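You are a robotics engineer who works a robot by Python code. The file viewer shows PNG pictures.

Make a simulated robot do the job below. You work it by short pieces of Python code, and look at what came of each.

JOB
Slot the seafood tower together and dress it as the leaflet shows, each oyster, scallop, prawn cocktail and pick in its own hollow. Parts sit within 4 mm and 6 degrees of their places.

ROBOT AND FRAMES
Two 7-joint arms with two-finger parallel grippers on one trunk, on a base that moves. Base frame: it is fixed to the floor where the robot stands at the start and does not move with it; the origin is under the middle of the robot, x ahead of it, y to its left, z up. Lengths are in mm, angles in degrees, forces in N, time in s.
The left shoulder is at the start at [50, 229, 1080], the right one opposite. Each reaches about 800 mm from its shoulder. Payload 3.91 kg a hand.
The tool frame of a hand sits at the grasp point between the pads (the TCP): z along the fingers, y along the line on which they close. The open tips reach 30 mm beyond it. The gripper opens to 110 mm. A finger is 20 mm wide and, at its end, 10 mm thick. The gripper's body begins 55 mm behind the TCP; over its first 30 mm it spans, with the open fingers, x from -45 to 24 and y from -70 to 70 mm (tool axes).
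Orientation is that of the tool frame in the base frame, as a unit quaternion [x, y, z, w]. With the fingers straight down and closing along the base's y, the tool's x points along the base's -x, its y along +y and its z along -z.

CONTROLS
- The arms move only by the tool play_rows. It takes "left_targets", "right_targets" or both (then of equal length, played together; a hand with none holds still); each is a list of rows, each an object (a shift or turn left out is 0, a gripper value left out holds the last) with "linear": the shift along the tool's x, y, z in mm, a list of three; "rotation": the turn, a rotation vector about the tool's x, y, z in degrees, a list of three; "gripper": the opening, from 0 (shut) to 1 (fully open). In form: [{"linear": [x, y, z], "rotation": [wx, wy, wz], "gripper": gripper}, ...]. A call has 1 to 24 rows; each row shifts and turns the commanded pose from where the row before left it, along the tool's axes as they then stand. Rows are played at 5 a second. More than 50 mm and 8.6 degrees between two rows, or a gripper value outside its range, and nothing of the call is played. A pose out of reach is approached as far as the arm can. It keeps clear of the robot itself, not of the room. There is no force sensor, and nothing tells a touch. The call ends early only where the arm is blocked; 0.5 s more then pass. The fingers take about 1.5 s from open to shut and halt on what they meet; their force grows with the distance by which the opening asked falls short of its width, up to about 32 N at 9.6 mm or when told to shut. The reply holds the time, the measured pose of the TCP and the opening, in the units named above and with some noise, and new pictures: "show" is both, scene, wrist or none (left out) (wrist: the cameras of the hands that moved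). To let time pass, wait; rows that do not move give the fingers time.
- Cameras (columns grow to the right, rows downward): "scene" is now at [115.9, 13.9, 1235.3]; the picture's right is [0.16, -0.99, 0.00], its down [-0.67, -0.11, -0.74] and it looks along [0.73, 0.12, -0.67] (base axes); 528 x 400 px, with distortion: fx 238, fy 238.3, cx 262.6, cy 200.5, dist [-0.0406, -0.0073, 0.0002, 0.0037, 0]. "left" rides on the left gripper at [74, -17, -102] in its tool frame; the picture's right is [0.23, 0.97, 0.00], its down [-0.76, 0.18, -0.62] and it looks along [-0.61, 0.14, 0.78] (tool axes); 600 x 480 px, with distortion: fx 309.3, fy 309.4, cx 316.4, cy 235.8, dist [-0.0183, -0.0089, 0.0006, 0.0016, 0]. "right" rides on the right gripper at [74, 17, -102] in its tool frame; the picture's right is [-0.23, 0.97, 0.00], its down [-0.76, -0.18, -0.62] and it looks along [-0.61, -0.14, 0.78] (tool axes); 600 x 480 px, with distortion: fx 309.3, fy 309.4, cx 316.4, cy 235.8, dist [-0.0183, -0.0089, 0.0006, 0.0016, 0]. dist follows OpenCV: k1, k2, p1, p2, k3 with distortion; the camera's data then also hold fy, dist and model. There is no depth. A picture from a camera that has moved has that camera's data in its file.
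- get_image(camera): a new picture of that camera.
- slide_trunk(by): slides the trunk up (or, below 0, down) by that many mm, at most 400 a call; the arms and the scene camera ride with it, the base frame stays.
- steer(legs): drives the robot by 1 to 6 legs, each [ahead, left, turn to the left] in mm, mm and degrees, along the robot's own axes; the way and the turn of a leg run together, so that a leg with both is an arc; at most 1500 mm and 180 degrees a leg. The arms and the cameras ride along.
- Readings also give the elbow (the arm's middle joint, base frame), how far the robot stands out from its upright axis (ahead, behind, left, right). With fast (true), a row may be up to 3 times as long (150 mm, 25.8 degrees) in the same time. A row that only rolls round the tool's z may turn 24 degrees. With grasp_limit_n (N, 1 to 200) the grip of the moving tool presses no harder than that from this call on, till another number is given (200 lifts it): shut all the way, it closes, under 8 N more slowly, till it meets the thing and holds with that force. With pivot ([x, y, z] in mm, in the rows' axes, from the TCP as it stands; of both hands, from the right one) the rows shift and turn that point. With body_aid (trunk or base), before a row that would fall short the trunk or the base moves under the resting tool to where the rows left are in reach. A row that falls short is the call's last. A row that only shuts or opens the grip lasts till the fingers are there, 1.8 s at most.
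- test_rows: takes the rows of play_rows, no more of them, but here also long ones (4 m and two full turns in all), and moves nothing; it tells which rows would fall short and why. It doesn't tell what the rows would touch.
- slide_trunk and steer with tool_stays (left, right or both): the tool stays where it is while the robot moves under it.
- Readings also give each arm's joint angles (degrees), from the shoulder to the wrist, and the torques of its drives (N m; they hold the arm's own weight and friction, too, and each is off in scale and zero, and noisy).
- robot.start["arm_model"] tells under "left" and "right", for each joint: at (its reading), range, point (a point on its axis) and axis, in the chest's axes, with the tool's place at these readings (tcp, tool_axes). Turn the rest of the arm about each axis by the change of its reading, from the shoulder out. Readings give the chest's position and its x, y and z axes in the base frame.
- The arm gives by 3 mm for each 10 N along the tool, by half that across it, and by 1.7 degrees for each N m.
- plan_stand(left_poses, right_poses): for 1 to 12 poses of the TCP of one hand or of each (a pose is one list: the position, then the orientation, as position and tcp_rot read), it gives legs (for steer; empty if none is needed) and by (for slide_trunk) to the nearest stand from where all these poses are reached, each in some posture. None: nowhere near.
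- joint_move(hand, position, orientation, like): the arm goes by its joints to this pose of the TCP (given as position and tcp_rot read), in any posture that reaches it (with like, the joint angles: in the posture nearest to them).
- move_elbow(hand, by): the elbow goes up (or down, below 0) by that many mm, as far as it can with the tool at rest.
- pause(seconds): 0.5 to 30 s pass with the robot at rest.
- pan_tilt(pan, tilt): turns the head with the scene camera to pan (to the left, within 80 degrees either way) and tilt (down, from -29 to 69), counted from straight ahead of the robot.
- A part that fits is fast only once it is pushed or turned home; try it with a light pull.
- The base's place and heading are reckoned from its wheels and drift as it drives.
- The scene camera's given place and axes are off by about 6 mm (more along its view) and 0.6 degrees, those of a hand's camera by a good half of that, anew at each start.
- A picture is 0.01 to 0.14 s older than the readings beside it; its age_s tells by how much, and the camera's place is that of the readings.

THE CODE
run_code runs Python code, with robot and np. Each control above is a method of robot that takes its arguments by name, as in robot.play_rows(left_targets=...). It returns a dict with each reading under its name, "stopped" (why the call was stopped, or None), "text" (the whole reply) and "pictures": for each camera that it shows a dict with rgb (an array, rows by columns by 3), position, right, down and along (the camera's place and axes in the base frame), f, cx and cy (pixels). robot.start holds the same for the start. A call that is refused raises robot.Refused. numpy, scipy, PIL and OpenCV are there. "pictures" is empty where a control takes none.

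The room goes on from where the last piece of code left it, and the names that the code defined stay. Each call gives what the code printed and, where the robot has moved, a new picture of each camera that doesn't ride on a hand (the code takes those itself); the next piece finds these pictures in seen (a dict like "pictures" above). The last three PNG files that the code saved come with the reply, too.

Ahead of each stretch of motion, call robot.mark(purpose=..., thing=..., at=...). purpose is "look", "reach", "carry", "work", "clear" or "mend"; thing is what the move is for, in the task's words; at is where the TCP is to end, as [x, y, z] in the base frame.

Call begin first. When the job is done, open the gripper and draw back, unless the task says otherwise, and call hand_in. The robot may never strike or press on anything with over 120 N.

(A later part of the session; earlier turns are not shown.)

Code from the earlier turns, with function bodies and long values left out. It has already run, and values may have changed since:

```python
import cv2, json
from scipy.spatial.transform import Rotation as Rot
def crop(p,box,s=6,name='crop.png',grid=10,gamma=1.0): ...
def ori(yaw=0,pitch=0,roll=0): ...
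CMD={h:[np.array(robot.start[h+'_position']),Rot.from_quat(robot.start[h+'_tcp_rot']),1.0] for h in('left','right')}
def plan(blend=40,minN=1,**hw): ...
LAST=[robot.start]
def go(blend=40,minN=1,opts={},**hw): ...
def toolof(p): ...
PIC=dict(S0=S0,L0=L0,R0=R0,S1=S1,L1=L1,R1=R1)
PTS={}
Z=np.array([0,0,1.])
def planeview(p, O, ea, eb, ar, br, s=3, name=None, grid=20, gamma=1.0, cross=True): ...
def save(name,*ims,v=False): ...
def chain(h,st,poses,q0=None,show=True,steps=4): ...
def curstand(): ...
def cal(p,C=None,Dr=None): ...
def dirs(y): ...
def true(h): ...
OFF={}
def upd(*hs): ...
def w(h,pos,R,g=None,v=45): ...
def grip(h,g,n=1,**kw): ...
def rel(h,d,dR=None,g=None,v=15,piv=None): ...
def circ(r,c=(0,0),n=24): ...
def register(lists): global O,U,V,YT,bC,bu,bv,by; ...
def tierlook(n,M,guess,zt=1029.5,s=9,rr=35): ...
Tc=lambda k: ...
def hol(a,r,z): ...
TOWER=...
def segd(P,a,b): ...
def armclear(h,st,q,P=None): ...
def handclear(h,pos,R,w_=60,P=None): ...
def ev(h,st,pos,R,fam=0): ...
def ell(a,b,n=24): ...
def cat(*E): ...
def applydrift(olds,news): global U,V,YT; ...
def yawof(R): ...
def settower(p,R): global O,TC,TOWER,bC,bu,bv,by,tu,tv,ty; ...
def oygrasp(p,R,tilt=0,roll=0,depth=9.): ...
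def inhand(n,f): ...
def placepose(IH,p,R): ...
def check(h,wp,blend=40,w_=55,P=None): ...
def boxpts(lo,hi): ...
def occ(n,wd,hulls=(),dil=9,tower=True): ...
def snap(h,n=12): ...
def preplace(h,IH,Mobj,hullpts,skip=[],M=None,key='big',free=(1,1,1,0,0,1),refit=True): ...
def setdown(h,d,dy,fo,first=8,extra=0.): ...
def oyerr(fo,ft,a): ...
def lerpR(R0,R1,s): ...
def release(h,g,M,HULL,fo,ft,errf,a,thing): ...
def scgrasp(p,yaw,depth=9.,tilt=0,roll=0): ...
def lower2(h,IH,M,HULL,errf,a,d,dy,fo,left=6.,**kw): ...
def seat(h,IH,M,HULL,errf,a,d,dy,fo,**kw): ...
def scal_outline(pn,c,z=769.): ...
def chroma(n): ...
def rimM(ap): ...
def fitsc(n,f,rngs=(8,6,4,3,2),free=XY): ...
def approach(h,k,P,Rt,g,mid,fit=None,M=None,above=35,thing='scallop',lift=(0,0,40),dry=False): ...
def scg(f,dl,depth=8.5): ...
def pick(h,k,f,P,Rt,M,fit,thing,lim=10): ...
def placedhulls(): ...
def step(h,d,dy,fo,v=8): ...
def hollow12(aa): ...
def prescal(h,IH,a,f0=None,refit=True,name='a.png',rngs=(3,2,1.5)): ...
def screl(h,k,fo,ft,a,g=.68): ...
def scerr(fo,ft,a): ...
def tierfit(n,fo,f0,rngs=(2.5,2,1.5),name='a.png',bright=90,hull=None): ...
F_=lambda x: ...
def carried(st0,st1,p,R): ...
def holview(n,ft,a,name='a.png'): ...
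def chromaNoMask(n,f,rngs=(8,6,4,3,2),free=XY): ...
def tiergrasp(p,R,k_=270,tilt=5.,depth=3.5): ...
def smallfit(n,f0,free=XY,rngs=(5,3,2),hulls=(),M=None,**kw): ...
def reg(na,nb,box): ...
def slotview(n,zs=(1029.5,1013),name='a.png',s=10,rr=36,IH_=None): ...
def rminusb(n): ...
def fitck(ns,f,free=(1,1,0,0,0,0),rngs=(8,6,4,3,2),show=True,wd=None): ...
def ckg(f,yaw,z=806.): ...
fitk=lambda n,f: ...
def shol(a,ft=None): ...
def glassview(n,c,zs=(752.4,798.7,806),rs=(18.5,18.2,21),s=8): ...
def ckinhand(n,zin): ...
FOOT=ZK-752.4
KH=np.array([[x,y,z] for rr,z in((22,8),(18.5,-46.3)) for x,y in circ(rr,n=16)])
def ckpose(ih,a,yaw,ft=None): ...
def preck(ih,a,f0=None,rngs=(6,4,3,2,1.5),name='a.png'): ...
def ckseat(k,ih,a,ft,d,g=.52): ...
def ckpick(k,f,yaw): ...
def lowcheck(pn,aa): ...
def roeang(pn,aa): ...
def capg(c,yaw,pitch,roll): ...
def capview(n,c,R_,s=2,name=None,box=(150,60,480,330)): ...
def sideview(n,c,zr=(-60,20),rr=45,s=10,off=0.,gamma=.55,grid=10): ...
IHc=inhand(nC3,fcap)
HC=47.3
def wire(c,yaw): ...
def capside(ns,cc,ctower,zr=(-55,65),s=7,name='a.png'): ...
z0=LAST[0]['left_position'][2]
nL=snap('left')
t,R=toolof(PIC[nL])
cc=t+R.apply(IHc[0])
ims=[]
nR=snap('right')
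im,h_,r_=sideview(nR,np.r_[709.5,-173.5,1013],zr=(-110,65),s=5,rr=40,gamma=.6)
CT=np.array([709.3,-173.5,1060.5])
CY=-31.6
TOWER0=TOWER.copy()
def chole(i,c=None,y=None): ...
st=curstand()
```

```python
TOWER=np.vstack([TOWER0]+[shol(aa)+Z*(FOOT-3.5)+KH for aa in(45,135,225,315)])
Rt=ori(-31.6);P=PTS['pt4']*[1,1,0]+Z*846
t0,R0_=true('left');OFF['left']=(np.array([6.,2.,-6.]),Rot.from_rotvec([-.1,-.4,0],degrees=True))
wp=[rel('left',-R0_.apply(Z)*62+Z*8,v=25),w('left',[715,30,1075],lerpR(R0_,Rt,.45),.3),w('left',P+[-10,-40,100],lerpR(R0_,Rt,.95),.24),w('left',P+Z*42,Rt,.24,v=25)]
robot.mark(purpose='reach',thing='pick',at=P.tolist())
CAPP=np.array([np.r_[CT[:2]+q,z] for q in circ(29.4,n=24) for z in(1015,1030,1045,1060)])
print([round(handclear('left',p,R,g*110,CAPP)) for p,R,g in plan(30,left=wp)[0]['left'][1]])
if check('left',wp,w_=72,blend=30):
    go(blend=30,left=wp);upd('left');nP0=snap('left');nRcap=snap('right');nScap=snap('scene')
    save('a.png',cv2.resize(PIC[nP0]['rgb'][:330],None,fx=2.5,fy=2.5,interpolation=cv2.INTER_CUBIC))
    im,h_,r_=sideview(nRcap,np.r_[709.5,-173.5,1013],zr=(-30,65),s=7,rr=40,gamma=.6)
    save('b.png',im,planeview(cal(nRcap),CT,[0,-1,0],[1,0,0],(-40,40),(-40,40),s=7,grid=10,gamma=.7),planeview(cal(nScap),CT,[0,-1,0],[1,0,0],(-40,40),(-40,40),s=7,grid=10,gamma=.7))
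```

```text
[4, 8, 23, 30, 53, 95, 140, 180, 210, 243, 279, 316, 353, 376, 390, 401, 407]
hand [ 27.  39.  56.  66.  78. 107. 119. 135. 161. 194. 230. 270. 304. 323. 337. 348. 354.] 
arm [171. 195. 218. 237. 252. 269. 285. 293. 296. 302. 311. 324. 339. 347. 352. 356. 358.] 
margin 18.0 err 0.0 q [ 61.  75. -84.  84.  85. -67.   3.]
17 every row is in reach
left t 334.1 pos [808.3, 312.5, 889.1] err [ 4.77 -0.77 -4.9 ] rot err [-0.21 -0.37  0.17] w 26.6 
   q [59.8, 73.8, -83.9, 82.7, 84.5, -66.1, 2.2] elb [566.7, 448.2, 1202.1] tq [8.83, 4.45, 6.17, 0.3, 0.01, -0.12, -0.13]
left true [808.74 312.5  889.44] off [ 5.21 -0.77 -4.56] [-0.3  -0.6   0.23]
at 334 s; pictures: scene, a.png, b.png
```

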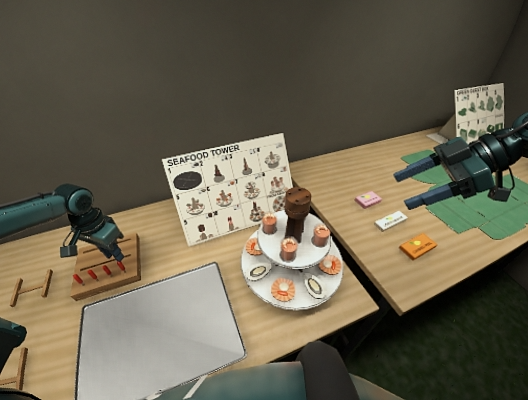

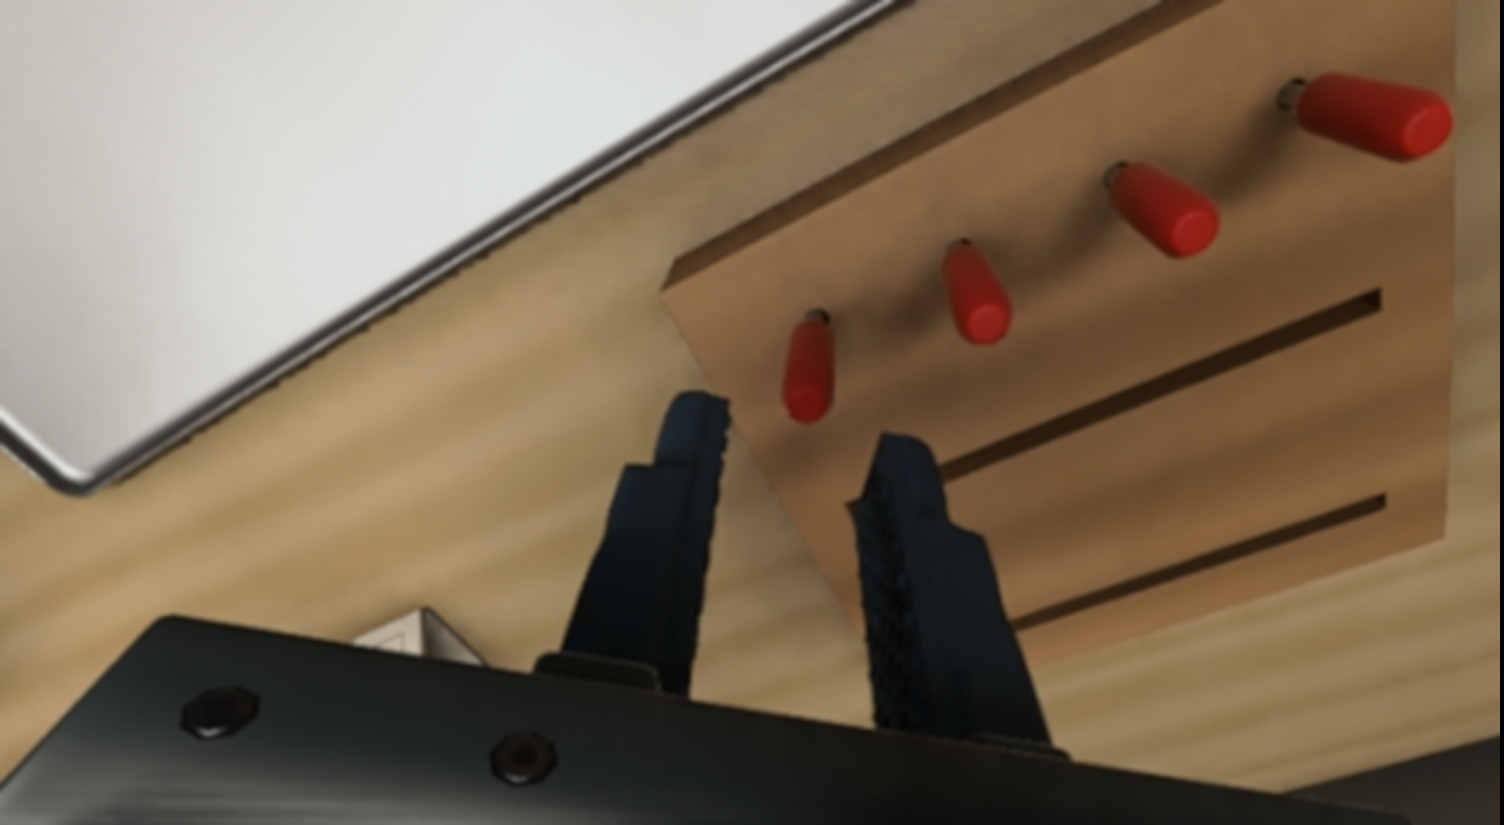

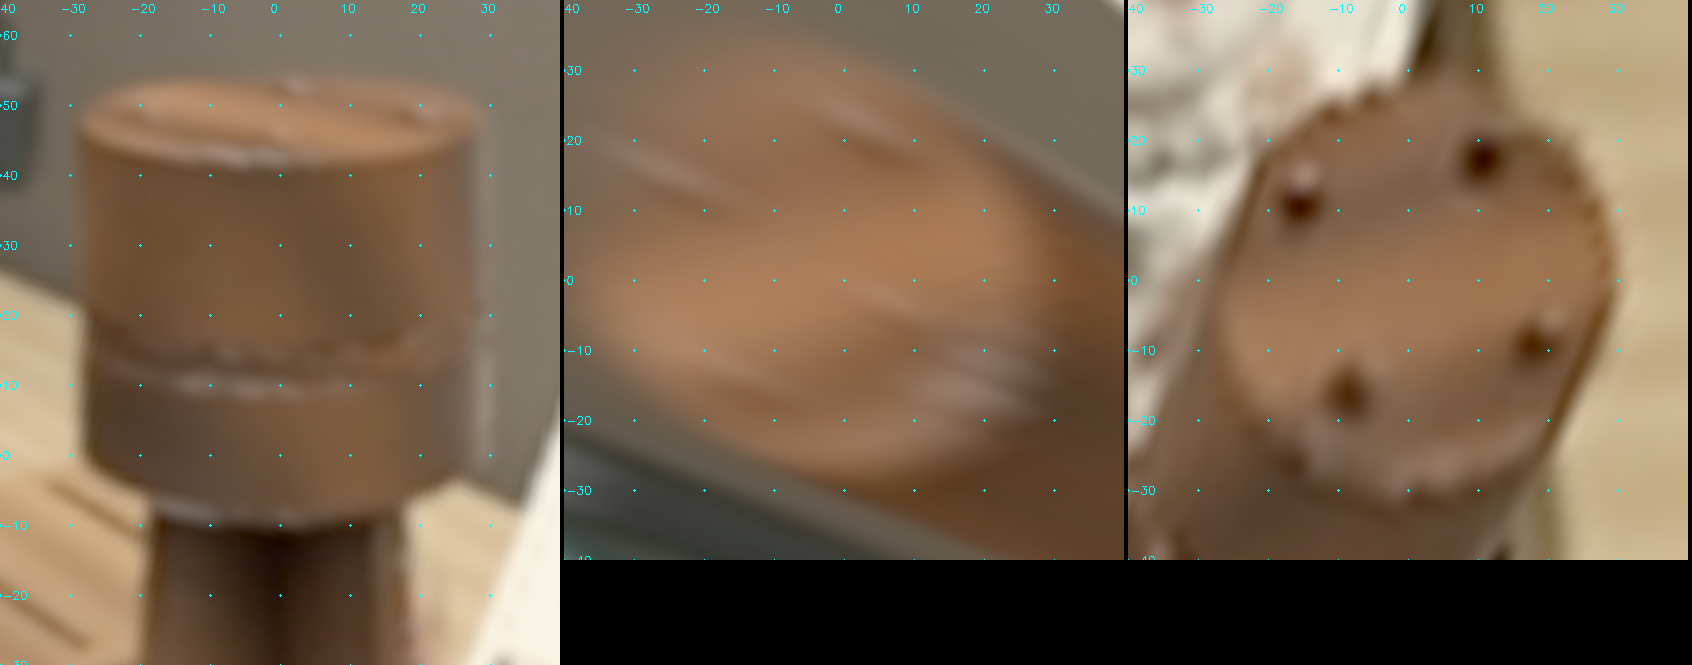

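```python
t,R=toolof(PIC[nP0]);ex=R.apply([1,0,0]);ex[2]=0;ex/=np.linalg.norm(ex);ey=np.cross(ex,Z)
rows=[]
for z,key in((836,'pt'),(782,'ph')):
    rows.append(np.hstack([planeview(cal(nP0),PTS['ph%d'%i]*[1,1,0]+Z*z,ey,ex,(-14,14),(-14,14),s=14,grid=5,gamma=.7) for i in(4,3,2,1)]))
save('a.png',np.vstack(rows));print(ex,ey)
ims=[]
for n in('S113','R115','L56'):
    ims.append(np.hstack([sideview(n,PTS['ph%d'%i],zr=(-10,70),s=5,rr=13,gamma=.7)[0] for i in(4,3,2,1)]))
save('b.png',*ims)
```

```text
[-0.85  0.52  0.  ] [ 0.52  0.85 -0.  ]
at 334 s; pictures: a.png, b.png
```

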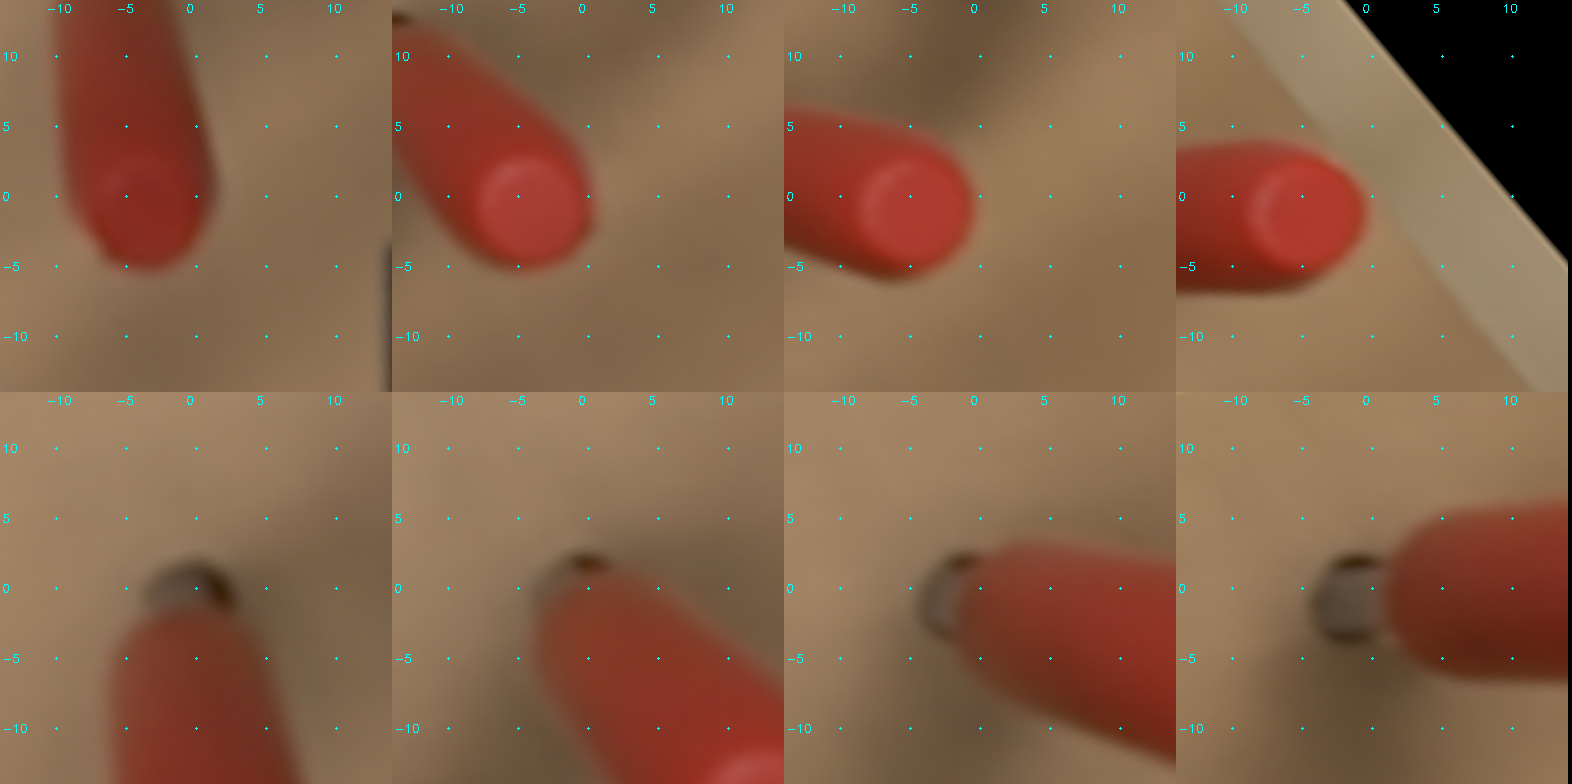

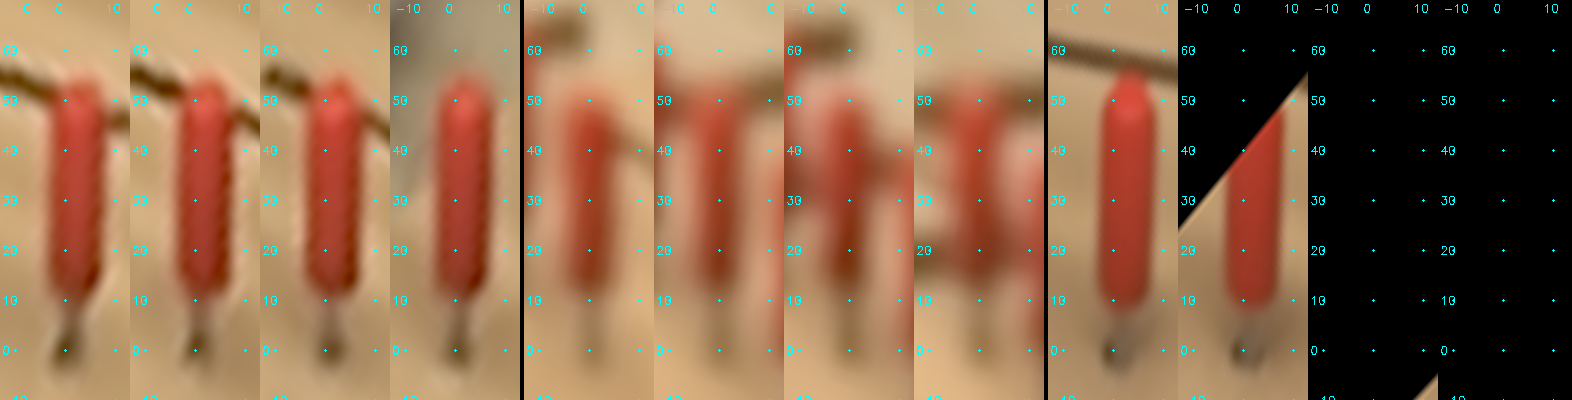

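```python
PH={i:PTS['ph%d'%i]*[1,1,0]+Z*782+ey*a_+ex*b_ for i,(a_,b_) in {4:(-.4,-1.),3:(-.9,-.7),2:(-1.2,-.7),1:(-1.3,-.9)}.items()}
def pickview(n,c,zs,rr=12,s=14):
    t,R=toolof(PIC[n]);ex=R.apply([1,0,0]);ex[2]=0;ex/=np.linalg.norm(ex);ey=np.cross(ex,Z);ims=[]
    for z in zs:
        cz=t+R.apply(Z)*(z-t[2])/R.apply(Z)[2] if c is None else np.r_[c[:2],z]
        ims.append(planeview(cal(n),cz,ey,ex,(-rr,rr),(-rr,rr),s=s,grid=2 if s>20 else 5,gamma=.7))
    return np.hstack(ims)
P=PH[4]*[1,1,0]+Z*844-ey*.5;robot.mark(purpose='reach',thing='pick',at=P.tolist())
OFF['left']=(np.array([5.5,0.,-5.]),Rot.from_rotvec([-.3,-.5,.2],degrees=True))
go(left=[w('left',P,Rt,None,v=14)]);upd('left');print(P);nP1=snap('left')
grip('left',0,grasp_limit_n=10);nP2=snap('left')
save('a.png',pickview(nP1,None,(836,782),s=20),pickview(nP2,None,(836,782),s=20),v=True);save('b.png',crop(cal(nP2),(240,90,400,260),5,None,20,.7))
```

```text
left t 335.5 pos [809.0, 315.1, 843.3] err [ 3.75 -1.89 -5.7 ] rot err [ 0.03 -0.59  0.11] w 26.6 
   q [55.2, 69.7, -84.8, 76.6, 84.0, -60.6, 0.3] elb [578.0, 435.3, 1183.1] tq [9.14, 5.66, 5.43, 0.4, -0.09, -0.02, -0.1]
left true [810.71 316.86 843.82] off [ 5.45 -0.13 -5.18] [-0.01 -0.69 -0.06]
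[810.75 316.99 844.  ]
left t 336.8 pos [809.1, 315.9, 841.9] err [ 3.85 -1.09 -7.1 ] rot err [ 0.14 -0.63  0.11] w 11.0 
   q [55.2, 69.7, -84.8, 76.6, 83.8, -60.6, 0.4] elb [574.1, 436.9, 1182.0] tq [9.85, 5.03, 5.53, 0.91, 0.14, -0.05, -0.08]
at 337 s; pictures: scene, a.png, b.png
```

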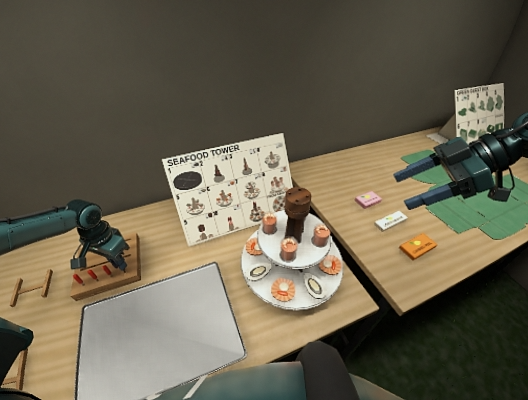

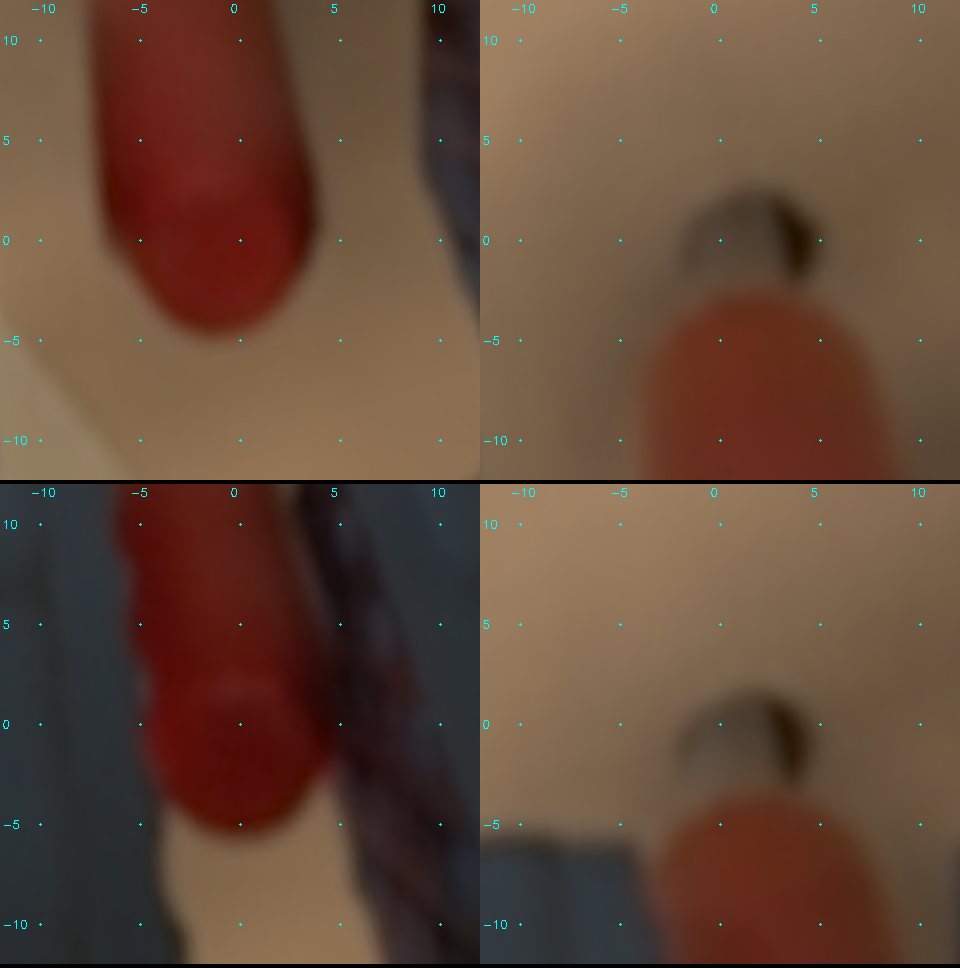

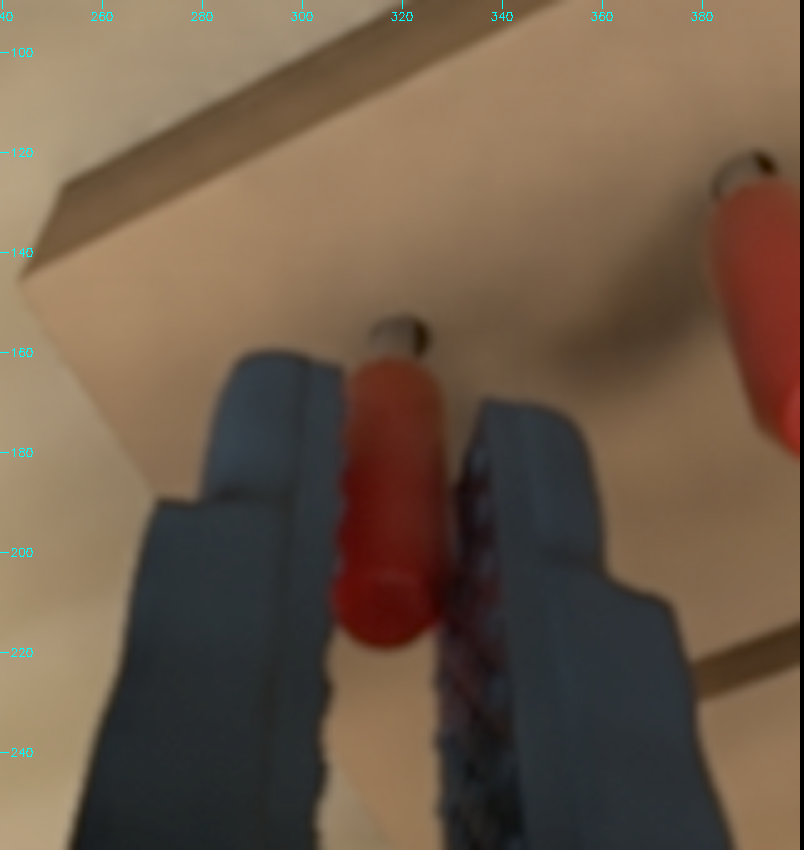

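```python
Rt=ori(-31.6)
H=[chole(i,CT,-31) for i in range(4)];print(np.round(H,1))
OFF_rack=OFF['left']
p0=CMD['left'][0]
def wt(pos,R,g=None,v=45,off=np.array([6.5,2.5,-6.])):
    return (np.array(pos,float)-off,Rot.from_rotvec([-.2,-.4,0],degrees=True).inv()*R,g,v)
hov=np.r_[H[0][:2],1168.]
wp=[rel('left',[0,0,20],v=12),rel('left',[0,0,70],v=25),wt([790,230,1060],Rt),wt([750,-20,1168],Rt),wt(hov,Rt,v=35)]
print(check('left',wp,blend=40,w_=11))
```

```text
[[ 725.7 -183.3 1060.5]
 [ 719.1 -157.1 1060.5]
 [ 692.9 -163.7 1060.5]
 [ 699.5 -189.9 1060.5]]
hand [357. 357. 357. 355. 340. 322. 310. 300. 278. 246. 218. 195. 181. 174. 152. 133. 121. 116. 116. 116.] 
arm [353. 355. 360. 365. 363. 360. 362. 364. 356. 345. 336. 324. 316. 312. 305. 296. 287. 279. 273. 271.] 
margin 8.0 err 0.0 q [  98.    4.  -81.   59.   92. -103.   48.]
20 every row is in reach
True
at 337 s; pictures: scene
```

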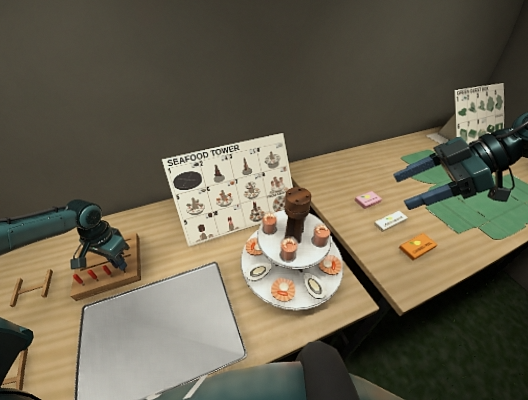

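```python
robot.mark(purpose='carry',thing='pick',at=[float(H[0][0]),float(H[0][1]),1120.])
r=go(left=wp,blend=40)
upd('left')
nL=snap('left');nR=snap('right')
save('a.png',PIC[nL]['rgb'],PIC[nR]['rgb'][::-1,::-1].copy());print(nL,nR)
```

```text
left t 341.4 pos [724.1, -185.8, 1169.4] err [ 4.93  0.04 -4.6 ] rot err [-0.25 -0.15  0.17] w 10.9 
   q [96.6, 5.0, -81.5, 59.6, 91.4, -101.2, 47.9] elb [649.7, 103.0, 1302.8] tq [16.92, 0.04, 5.64, 0.17, -0.03, 0.06, -0.12]
left true [ 725.14 -185.27 1172.06] off [ 5.97  0.57 -1.94] [-0.32 -0.25  0.3 ]
L174 R175
at 341 s; pictures: scene, a.png
```

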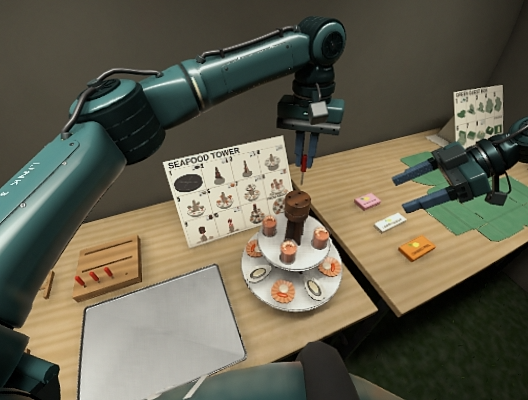

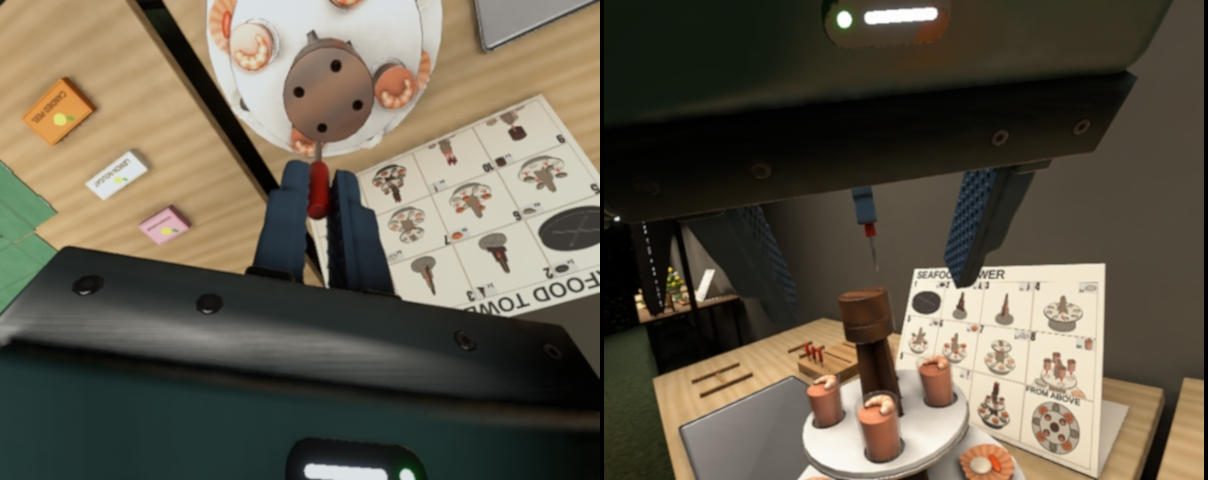

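```python
a=crop(PIC[nL],(280,30,390,230),s=5,name=None,gamma=.6)
pr=PIC[nR]['rgb']
b=crop(pr,(300,140,380,290),s=7,name=None,gamma=.5)
save('a.png',a,b)
t,R=toolof(PIC[nL]);print(t)
c0=np.r_[H[0][:2],1060.5]
im,h_,r_=sideview(nR,c0,zr=(-15,100),rr=50,s=8,gamma=.5);save('b.png',im);print(h_,r_)
```

```text
[ 725.14 -185.27 1172.06]
[0.49 0.87 0.  ] [ 0.87 -0.49  0.  ]
at 341 s; pictures: a.png, b.png
```

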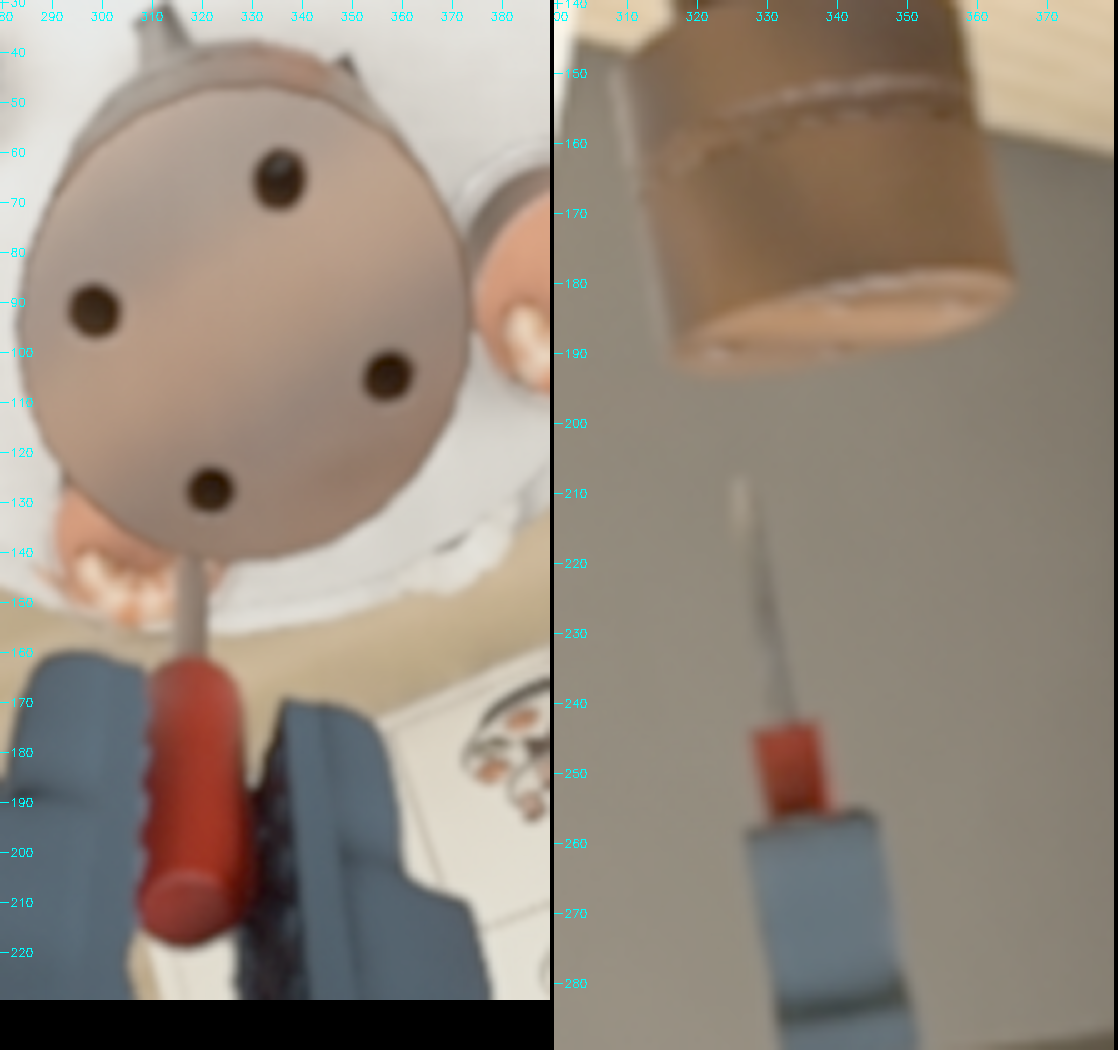

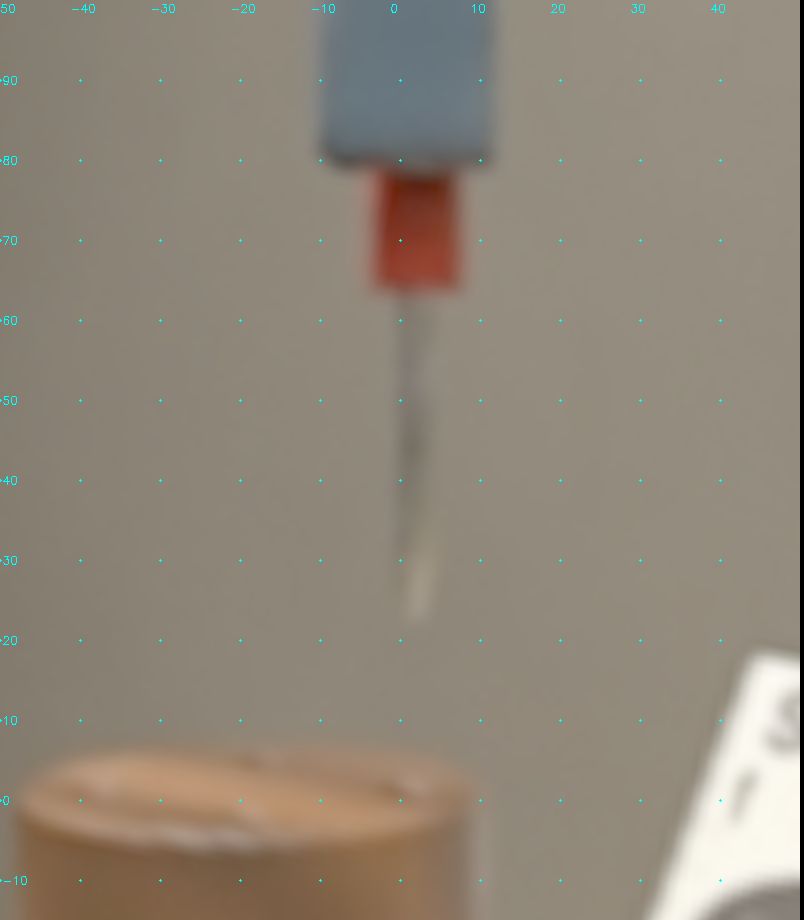

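```python
def holes(n,z=1060.5,c=None,which=range(4)):
    p=cal(n);out={}
    for i in which:
        h=chole(i,CT if c is None else c,-31).copy();h[2]=z
        im=planeview(p,h,[1,0,0],[0,1,0],(-7,7),(-7,7),s=10,grid=0).astype(float).sum(2)
        bg=np.percentile(im,75);m=im<(bg+im.min())/2
        nl,lab=cv2.connectedComponents(m.astype(np.uint8));k=lab[np.unravel_index(im.argmin(),im.shape)];ys,xs=np.nonzero(lab==k)
        out[i]=h+[xs.mean()/10-7,7-ys.mean()/10,0];print(i,out[i].round(1),'dia',round(2*np.sqrt(len(xs)/np.pi)/10,1))
    return out
Hm=holes(nL)
p=cal(nL);t,R=toolof(PIC[nL]);ex=R.apply([1,0,0]);ex[2]=0;ex/=np.linalg.norm(ex);ey=np.cross(ex,Z)
print('R',(R*Rt.inv()).as_rotvec(degrees=True),ex,ey)
zt=t[2]
# handle top, handle bottom, tip levels
save('a.png',pickview(nL,Hm[0],[zt-7,zt-47,zt-65,zt-89,1060.5],rr=10,s=14))
print('tool axis at cap', t+R.apply(Z)*(t[2]-1060.5), 'rel hole', ((t+R.apply(Z)*(t[2]-1060.5)-Hm[0])@np.c_[ey,ex]))
```

```text
0 [ 727.2 -183.8 1060.5] dia 6.4
1 [ 720.3 -157.2 1060.5] dia 6.5
2 [ 693.7 -164.2 1060.5] dia 6.7
3 [ 700.7 -190.8 1060.5] dia 6.6
R [-0.12  0.15  0.3 ] [-0.85  0.52  0.  ] [ 0.52  0.85 -0.  ]
tool axis at cap [ 724.86 -185.5  1060.5 ] rel hole [-2.7   1.11]
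at 341 s; pictures: a.png
```

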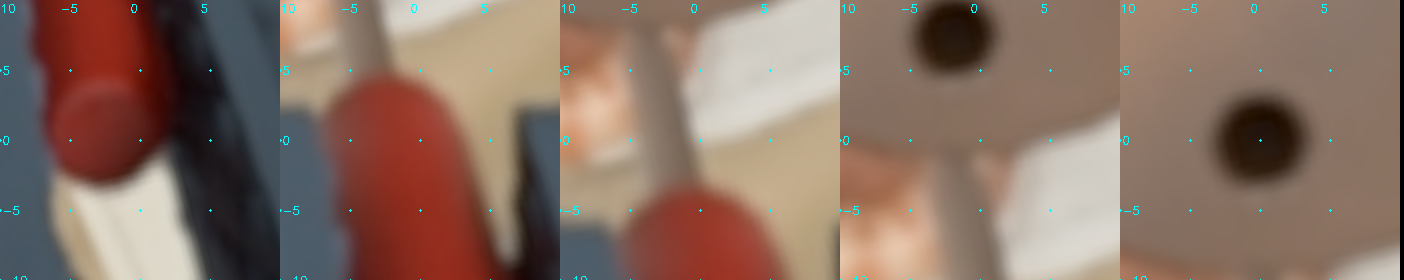

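```python
EX=np.array([-.852,.524,0]);EY=np.cross(EX,Z)
r=go(left=[rel('left',2.0*EY+0.9*EX-17*Z,v=9)])
def pickcheck(i,ztip=89,name='a.png',side=True):
    nL=snap('left');t,R=toolof(PIC[nL]);Hm=holes(nL,which=[i]);zt=t[2];print(nL,'tcp',t.round(1),'axis rel hole (ey,ex)',((t+R.apply(Z)*(t[2]-1060.5)-Hm[i])@np.c_[EY,EX]).round(1))
    a=pickview(nL,Hm[i],[zt-7,zt-47,zt-ztip,1060.5],rr=10,s=14)
    nR=snap('right');im,h_,r_=sideview(nR,np.r_[Hm[i][:2],1060.5],zr=(-12,55),rr=50,s=11,gamma=.5,grid=5)
    save(name,a,im,v=True);return nL,nR
nL,nR=pickcheck(0)
```

```text
left t 342.1 pos [723.7, -184.2, 1152.5] err [ 4.25 -0.54 -4.5 ] rot err [-0.25 -0.15  0.17] w 10.9 
   q [95.6, 5.6, -81.7, 60.9, 90.9, -100.4, 48.4] elb [652.5, 100.9, 1291.9] tq [16.52, -0.18, 5.49, -0.3, -0.02, -0.05, -0.18]
0 [ 726.4 -183.4 1060.5] dia 6.3
L176 tcp [ 724.4 -183.8 1154.8] axis rel hole (ey,ex) [-1.6  1.7]
at 342 s; pictures: scene, a.png
```

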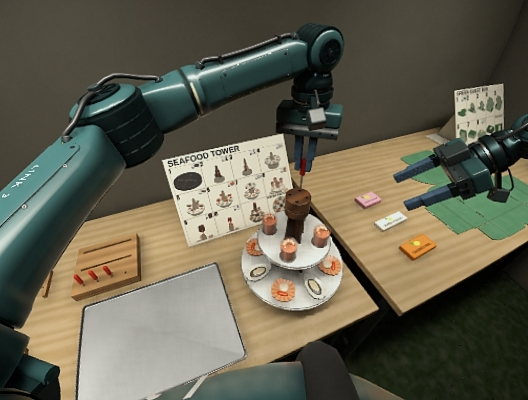

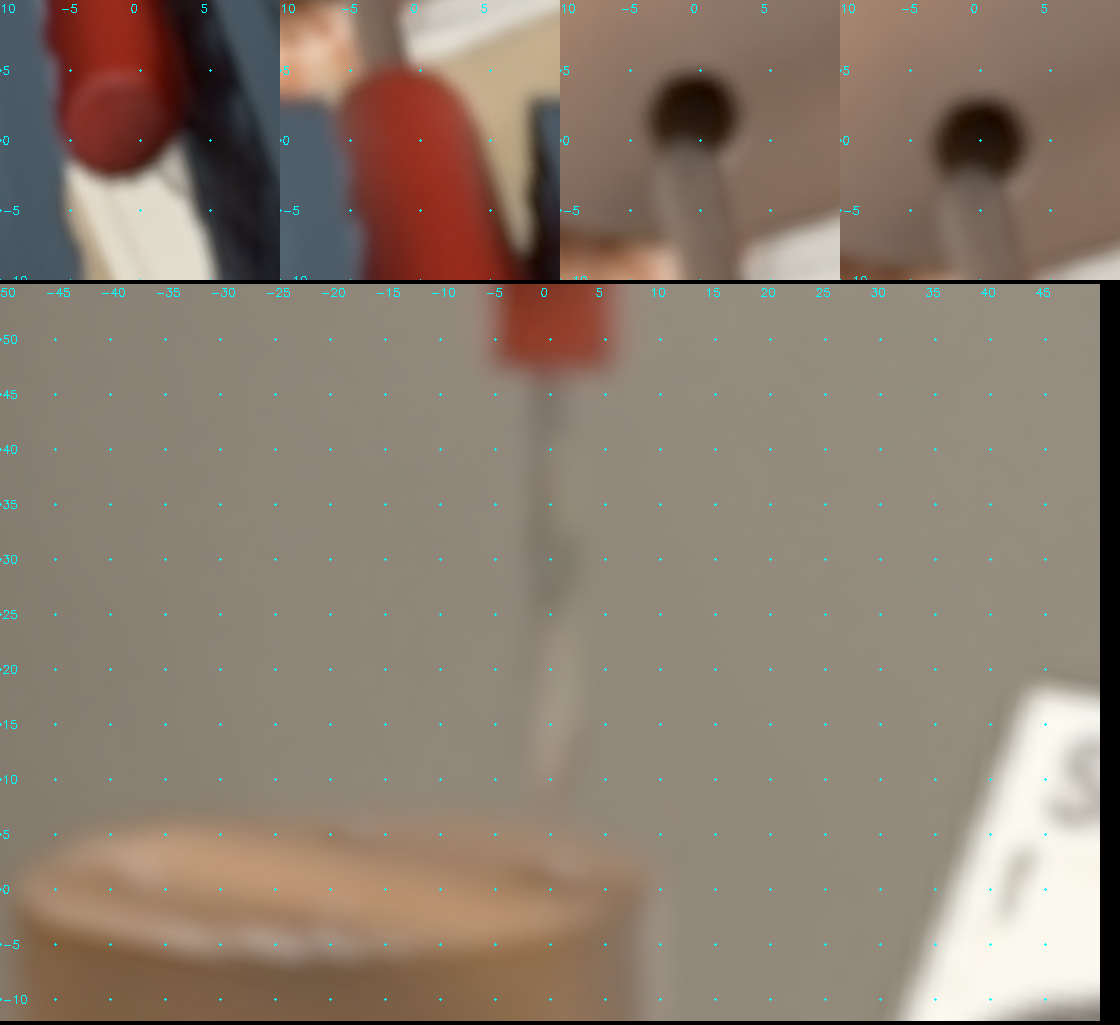

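```python
ims=[]
for n in ['L174','L176']:
    Hm=holes(n,which=[2]);p=cal(n);print(p['position'],(p['position']-Hm[2])@np.c_[EY,EX,Z])
    ims.append(planeview(p,Hm[2],EY,EX,(-6,6),(-6,6),s=40,grid=1,gamma=.4))
save('a.png',*ims);print(HC)
print([k for k in PIC][-60:])
```

```text
2 [ 693.7 -164.2 1060.5] dia 6.7
[ 658.16 -162.52 1271.58] [-17.16  31.17 211.08]
2 [ 693.2 -164.1 1060.5] dia 6.6
[ 657.36 -161.02 1254.28] [-16.15  32.15 193.78]
47.3
['L118', 'L119', 'R120', 'L121', 'R122', 'L123', 'R124', 'S125', 'L126', 'R127', 'S128', 'L129', 'L130', 'L131', 'L132', 'L133', 'L134', 'L135', 'L136', 'L137', 'L138', 'L139', 'L140', 'L141', 'L142', 'L143', 'L144', 'L145', 'L146', 'L147', 'L148', 'L149', 'L150', 'L151', 'L152', 'L153', 'R154', 'S155', 'L156', 'S157', 'L158', 'L159', 'L160', 'R161', 'L162', 'R163', 'L164', 'R165', 'L166', 'R167', 'R168', 'L169', 'R170', 'S171', 'L172', 'L173', 'L174', 'R175', 'L176', 'R177']
at 342 s; pictures: a.png
```

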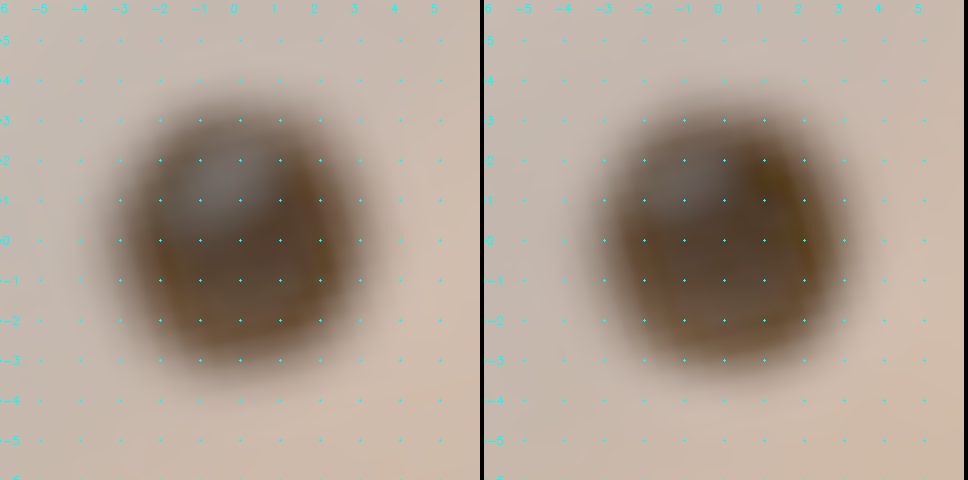

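```python
r=go(left=[rel('left',0.8*EY-3*Z,v=4),rel('left',0.8*EY-26*Z,v=7)],blend=2)
nL,nR=pickcheck(0,ztip=65)
```

```text
left t 343.6 pos [724.0, -184.2, 1125.3] err [ 4.13 -1.22 -5.7 ] rot err [-0.25 -0.15  0.17] w 10.9 
   q [92.8, 6.4, -82.5, 62.6, 89.2, -98.2, 49.1] elb [654.5, 106.9, 1274.6] tq [16.61, -0.82, 5.56, -0.25, -0.04, -0.01, -0.15]
0 [ 727.2 -180.9 1060.5] dia 3.2
L178 tcp [ 724.3 -182.8 1126.8] axis rel hole (ey,ex) [-3.3  1.6]
at 344 s; pictures: scene, a.png
```

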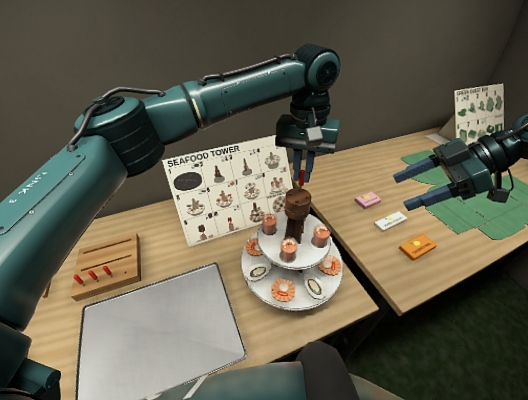

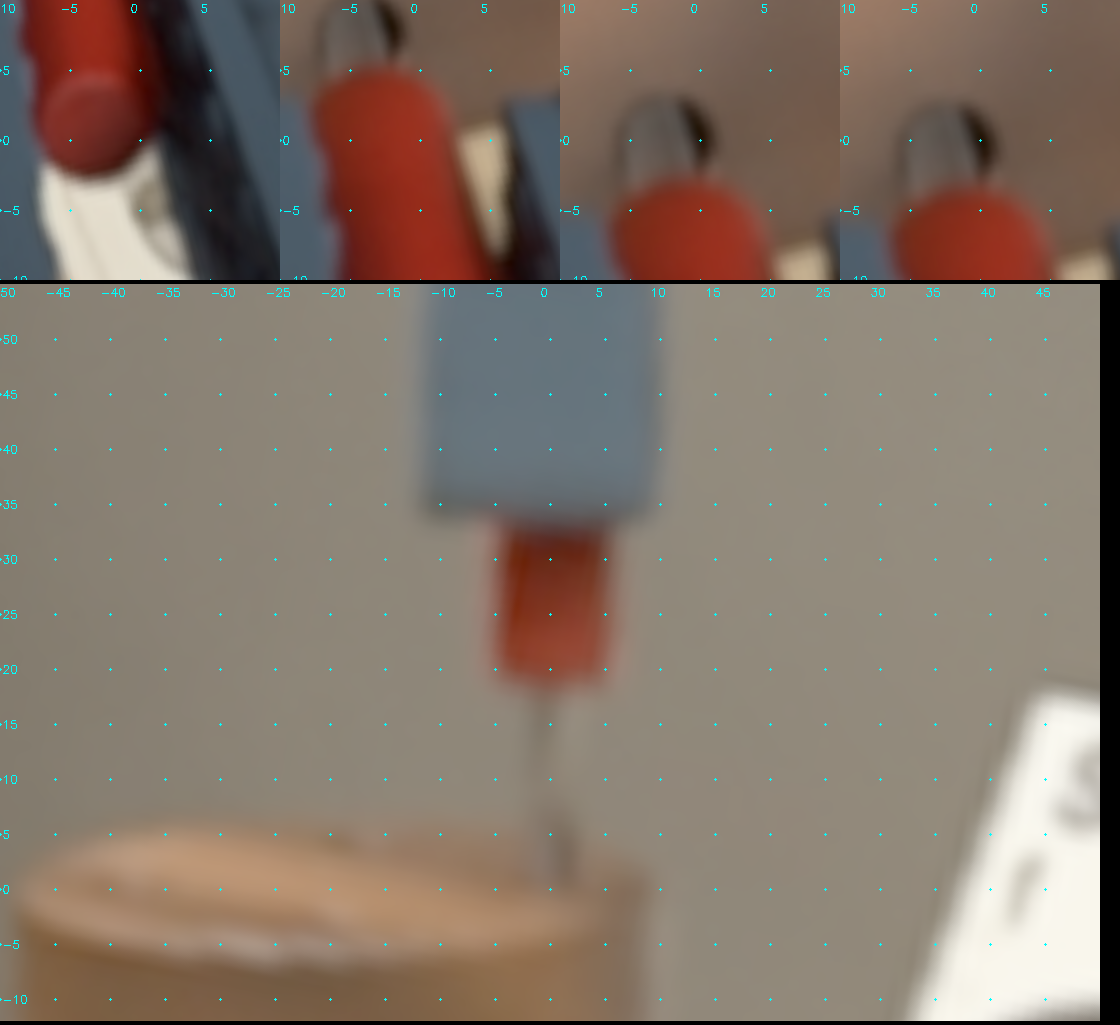

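```python
robot.mark(purpose='clear',thing='pick',at=[724.,-183.,1165.])
r=grip('left',0.22)
nL=snap('left');nR=snap('right')
im,h_,r_=sideview(nR,np.r_[H[0][:2],1060.5],zr=(-12,55),rr=50,s=8,gamma=.5,grid=5)
save('a.png',crop(PIC[nL],(260,60,400,240),s=4,name=None,gamma=.7),im)
```

```text
left t 344.1 pos [723.9, -184.2, 1125.2] err [ 4.03 -1.22 -5.8 ] rot err [-0.25 -0.15  0.17] w 24.1 
   q [92.8, 6.4, -82.5, 62.6, 89.2, -98.2, 49.1] elb [654.5, 106.9, 1274.6] tq [16.97, -0.6, 5.74, 0.2, 0.0, -0.05, -0.13]
at 344 s; pictures: scene, a.png
```

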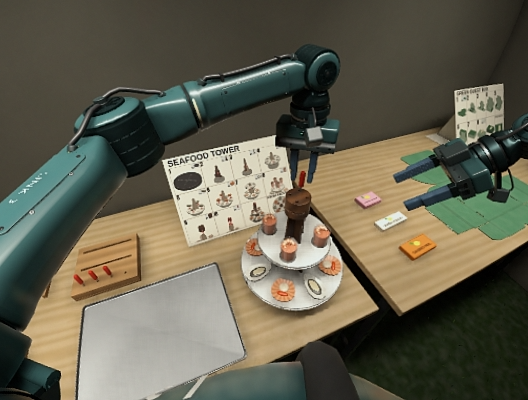

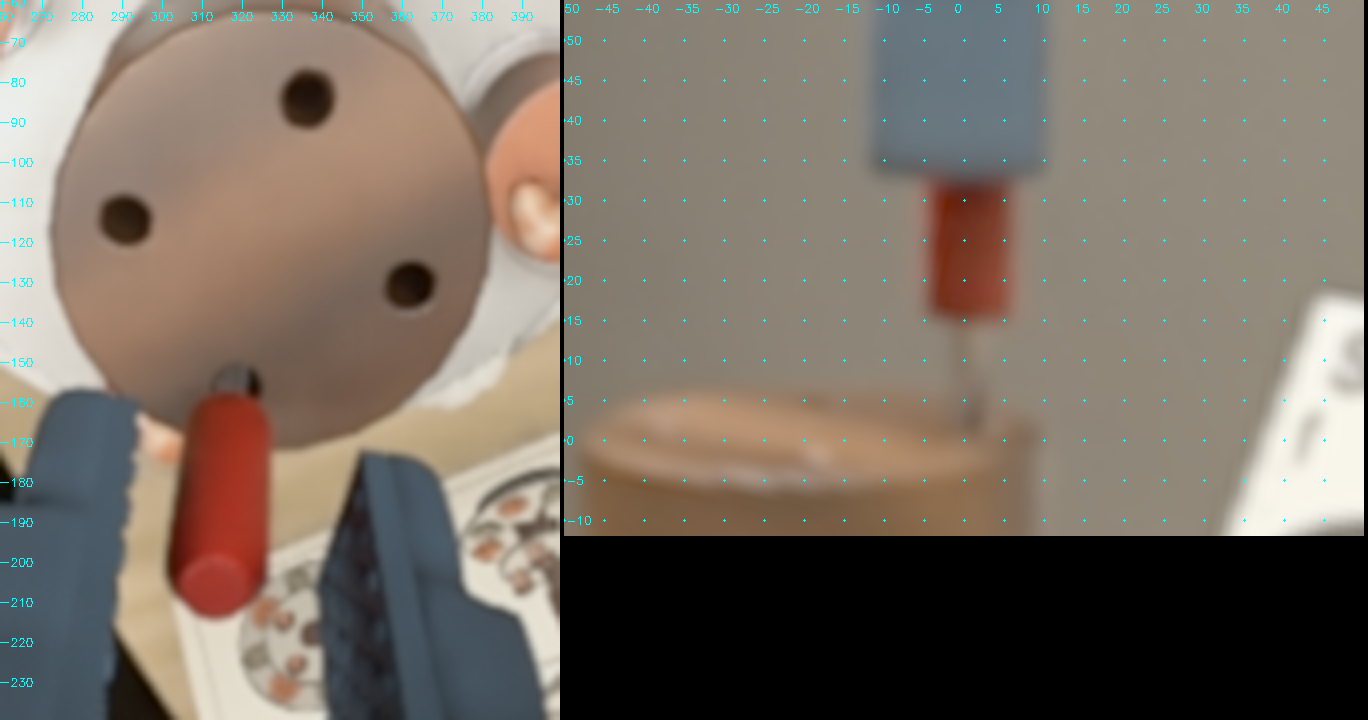

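```python
OFF_t=(np.array([4.5,0.3,-3.5]),Rot.from_rotvec([-.3,-.25,.3],degrees=True))
def wo(o,pos,R,g=None,v=45): return (np.array(pos,float)-o[0],o[1].inv()*R,g,v)
def torack(i):
    P=PH[i]*[1,1,0]+Z*844+0.5*EY+1.0*EX*(-1)
    return P,[rel('left',[0,0,44],v=22),wo(OFF_t,[750,-20,1165],Rt,.24),wo(OFF_rack,[795,P[1]-70,1010],Rt,.24),wo(OFF_rack,P+Z*85,Rt,.24),wo(OFF_rack,P+Z*42,Rt,.24,v=28)]
P,wp=torack(3)
if check('left',wp,w_=26):
    robot.mark(purpose='reach',thing='pick',at=P.tolist())
    r=go(left=wp);upd('left')
    n=snap('left');save('a.png',PIC[n]['rgb'],pickview(n,PH[3],[836,782],rr=14,s=12))
```

```text
hand [ 85. 106. 116. 118. 133. 156. 169. 177. 193. 218. 246. 279. 306. 333. 357. 380. 396. 396. 396.] 
arm [246. 264. 279. 287. 296. 304. 308. 312. 320. 329. 336. 348. 363. 379. 391. 402. 406. 401. 398.] 
margin 12.0 err 0.0 q [ 67.  77. -95.  80.  90. -63.  -5.]
19 every row is in reach
left t 348.3 pos [800.3, 355.9, 884.4] err [-0.91 -0.69 -6.78] rot err [-0.03 -0.33 -0.04] w 26.9 
   q [64.5, 77.6, -92.6, 80.5, 89.2, -62.4, -4.3] elb [554.7, 458.7, 1211.9] tq [8.0, 4.56, 5.61, 0.02, -0.1, 0.03, -0.09]
left true [801.49 357.66 886.14] off [ 0.28  1.07 -5.04] [ 0.08 -0.35 -0.04]
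at 348 s; pictures: scene, a.png
```

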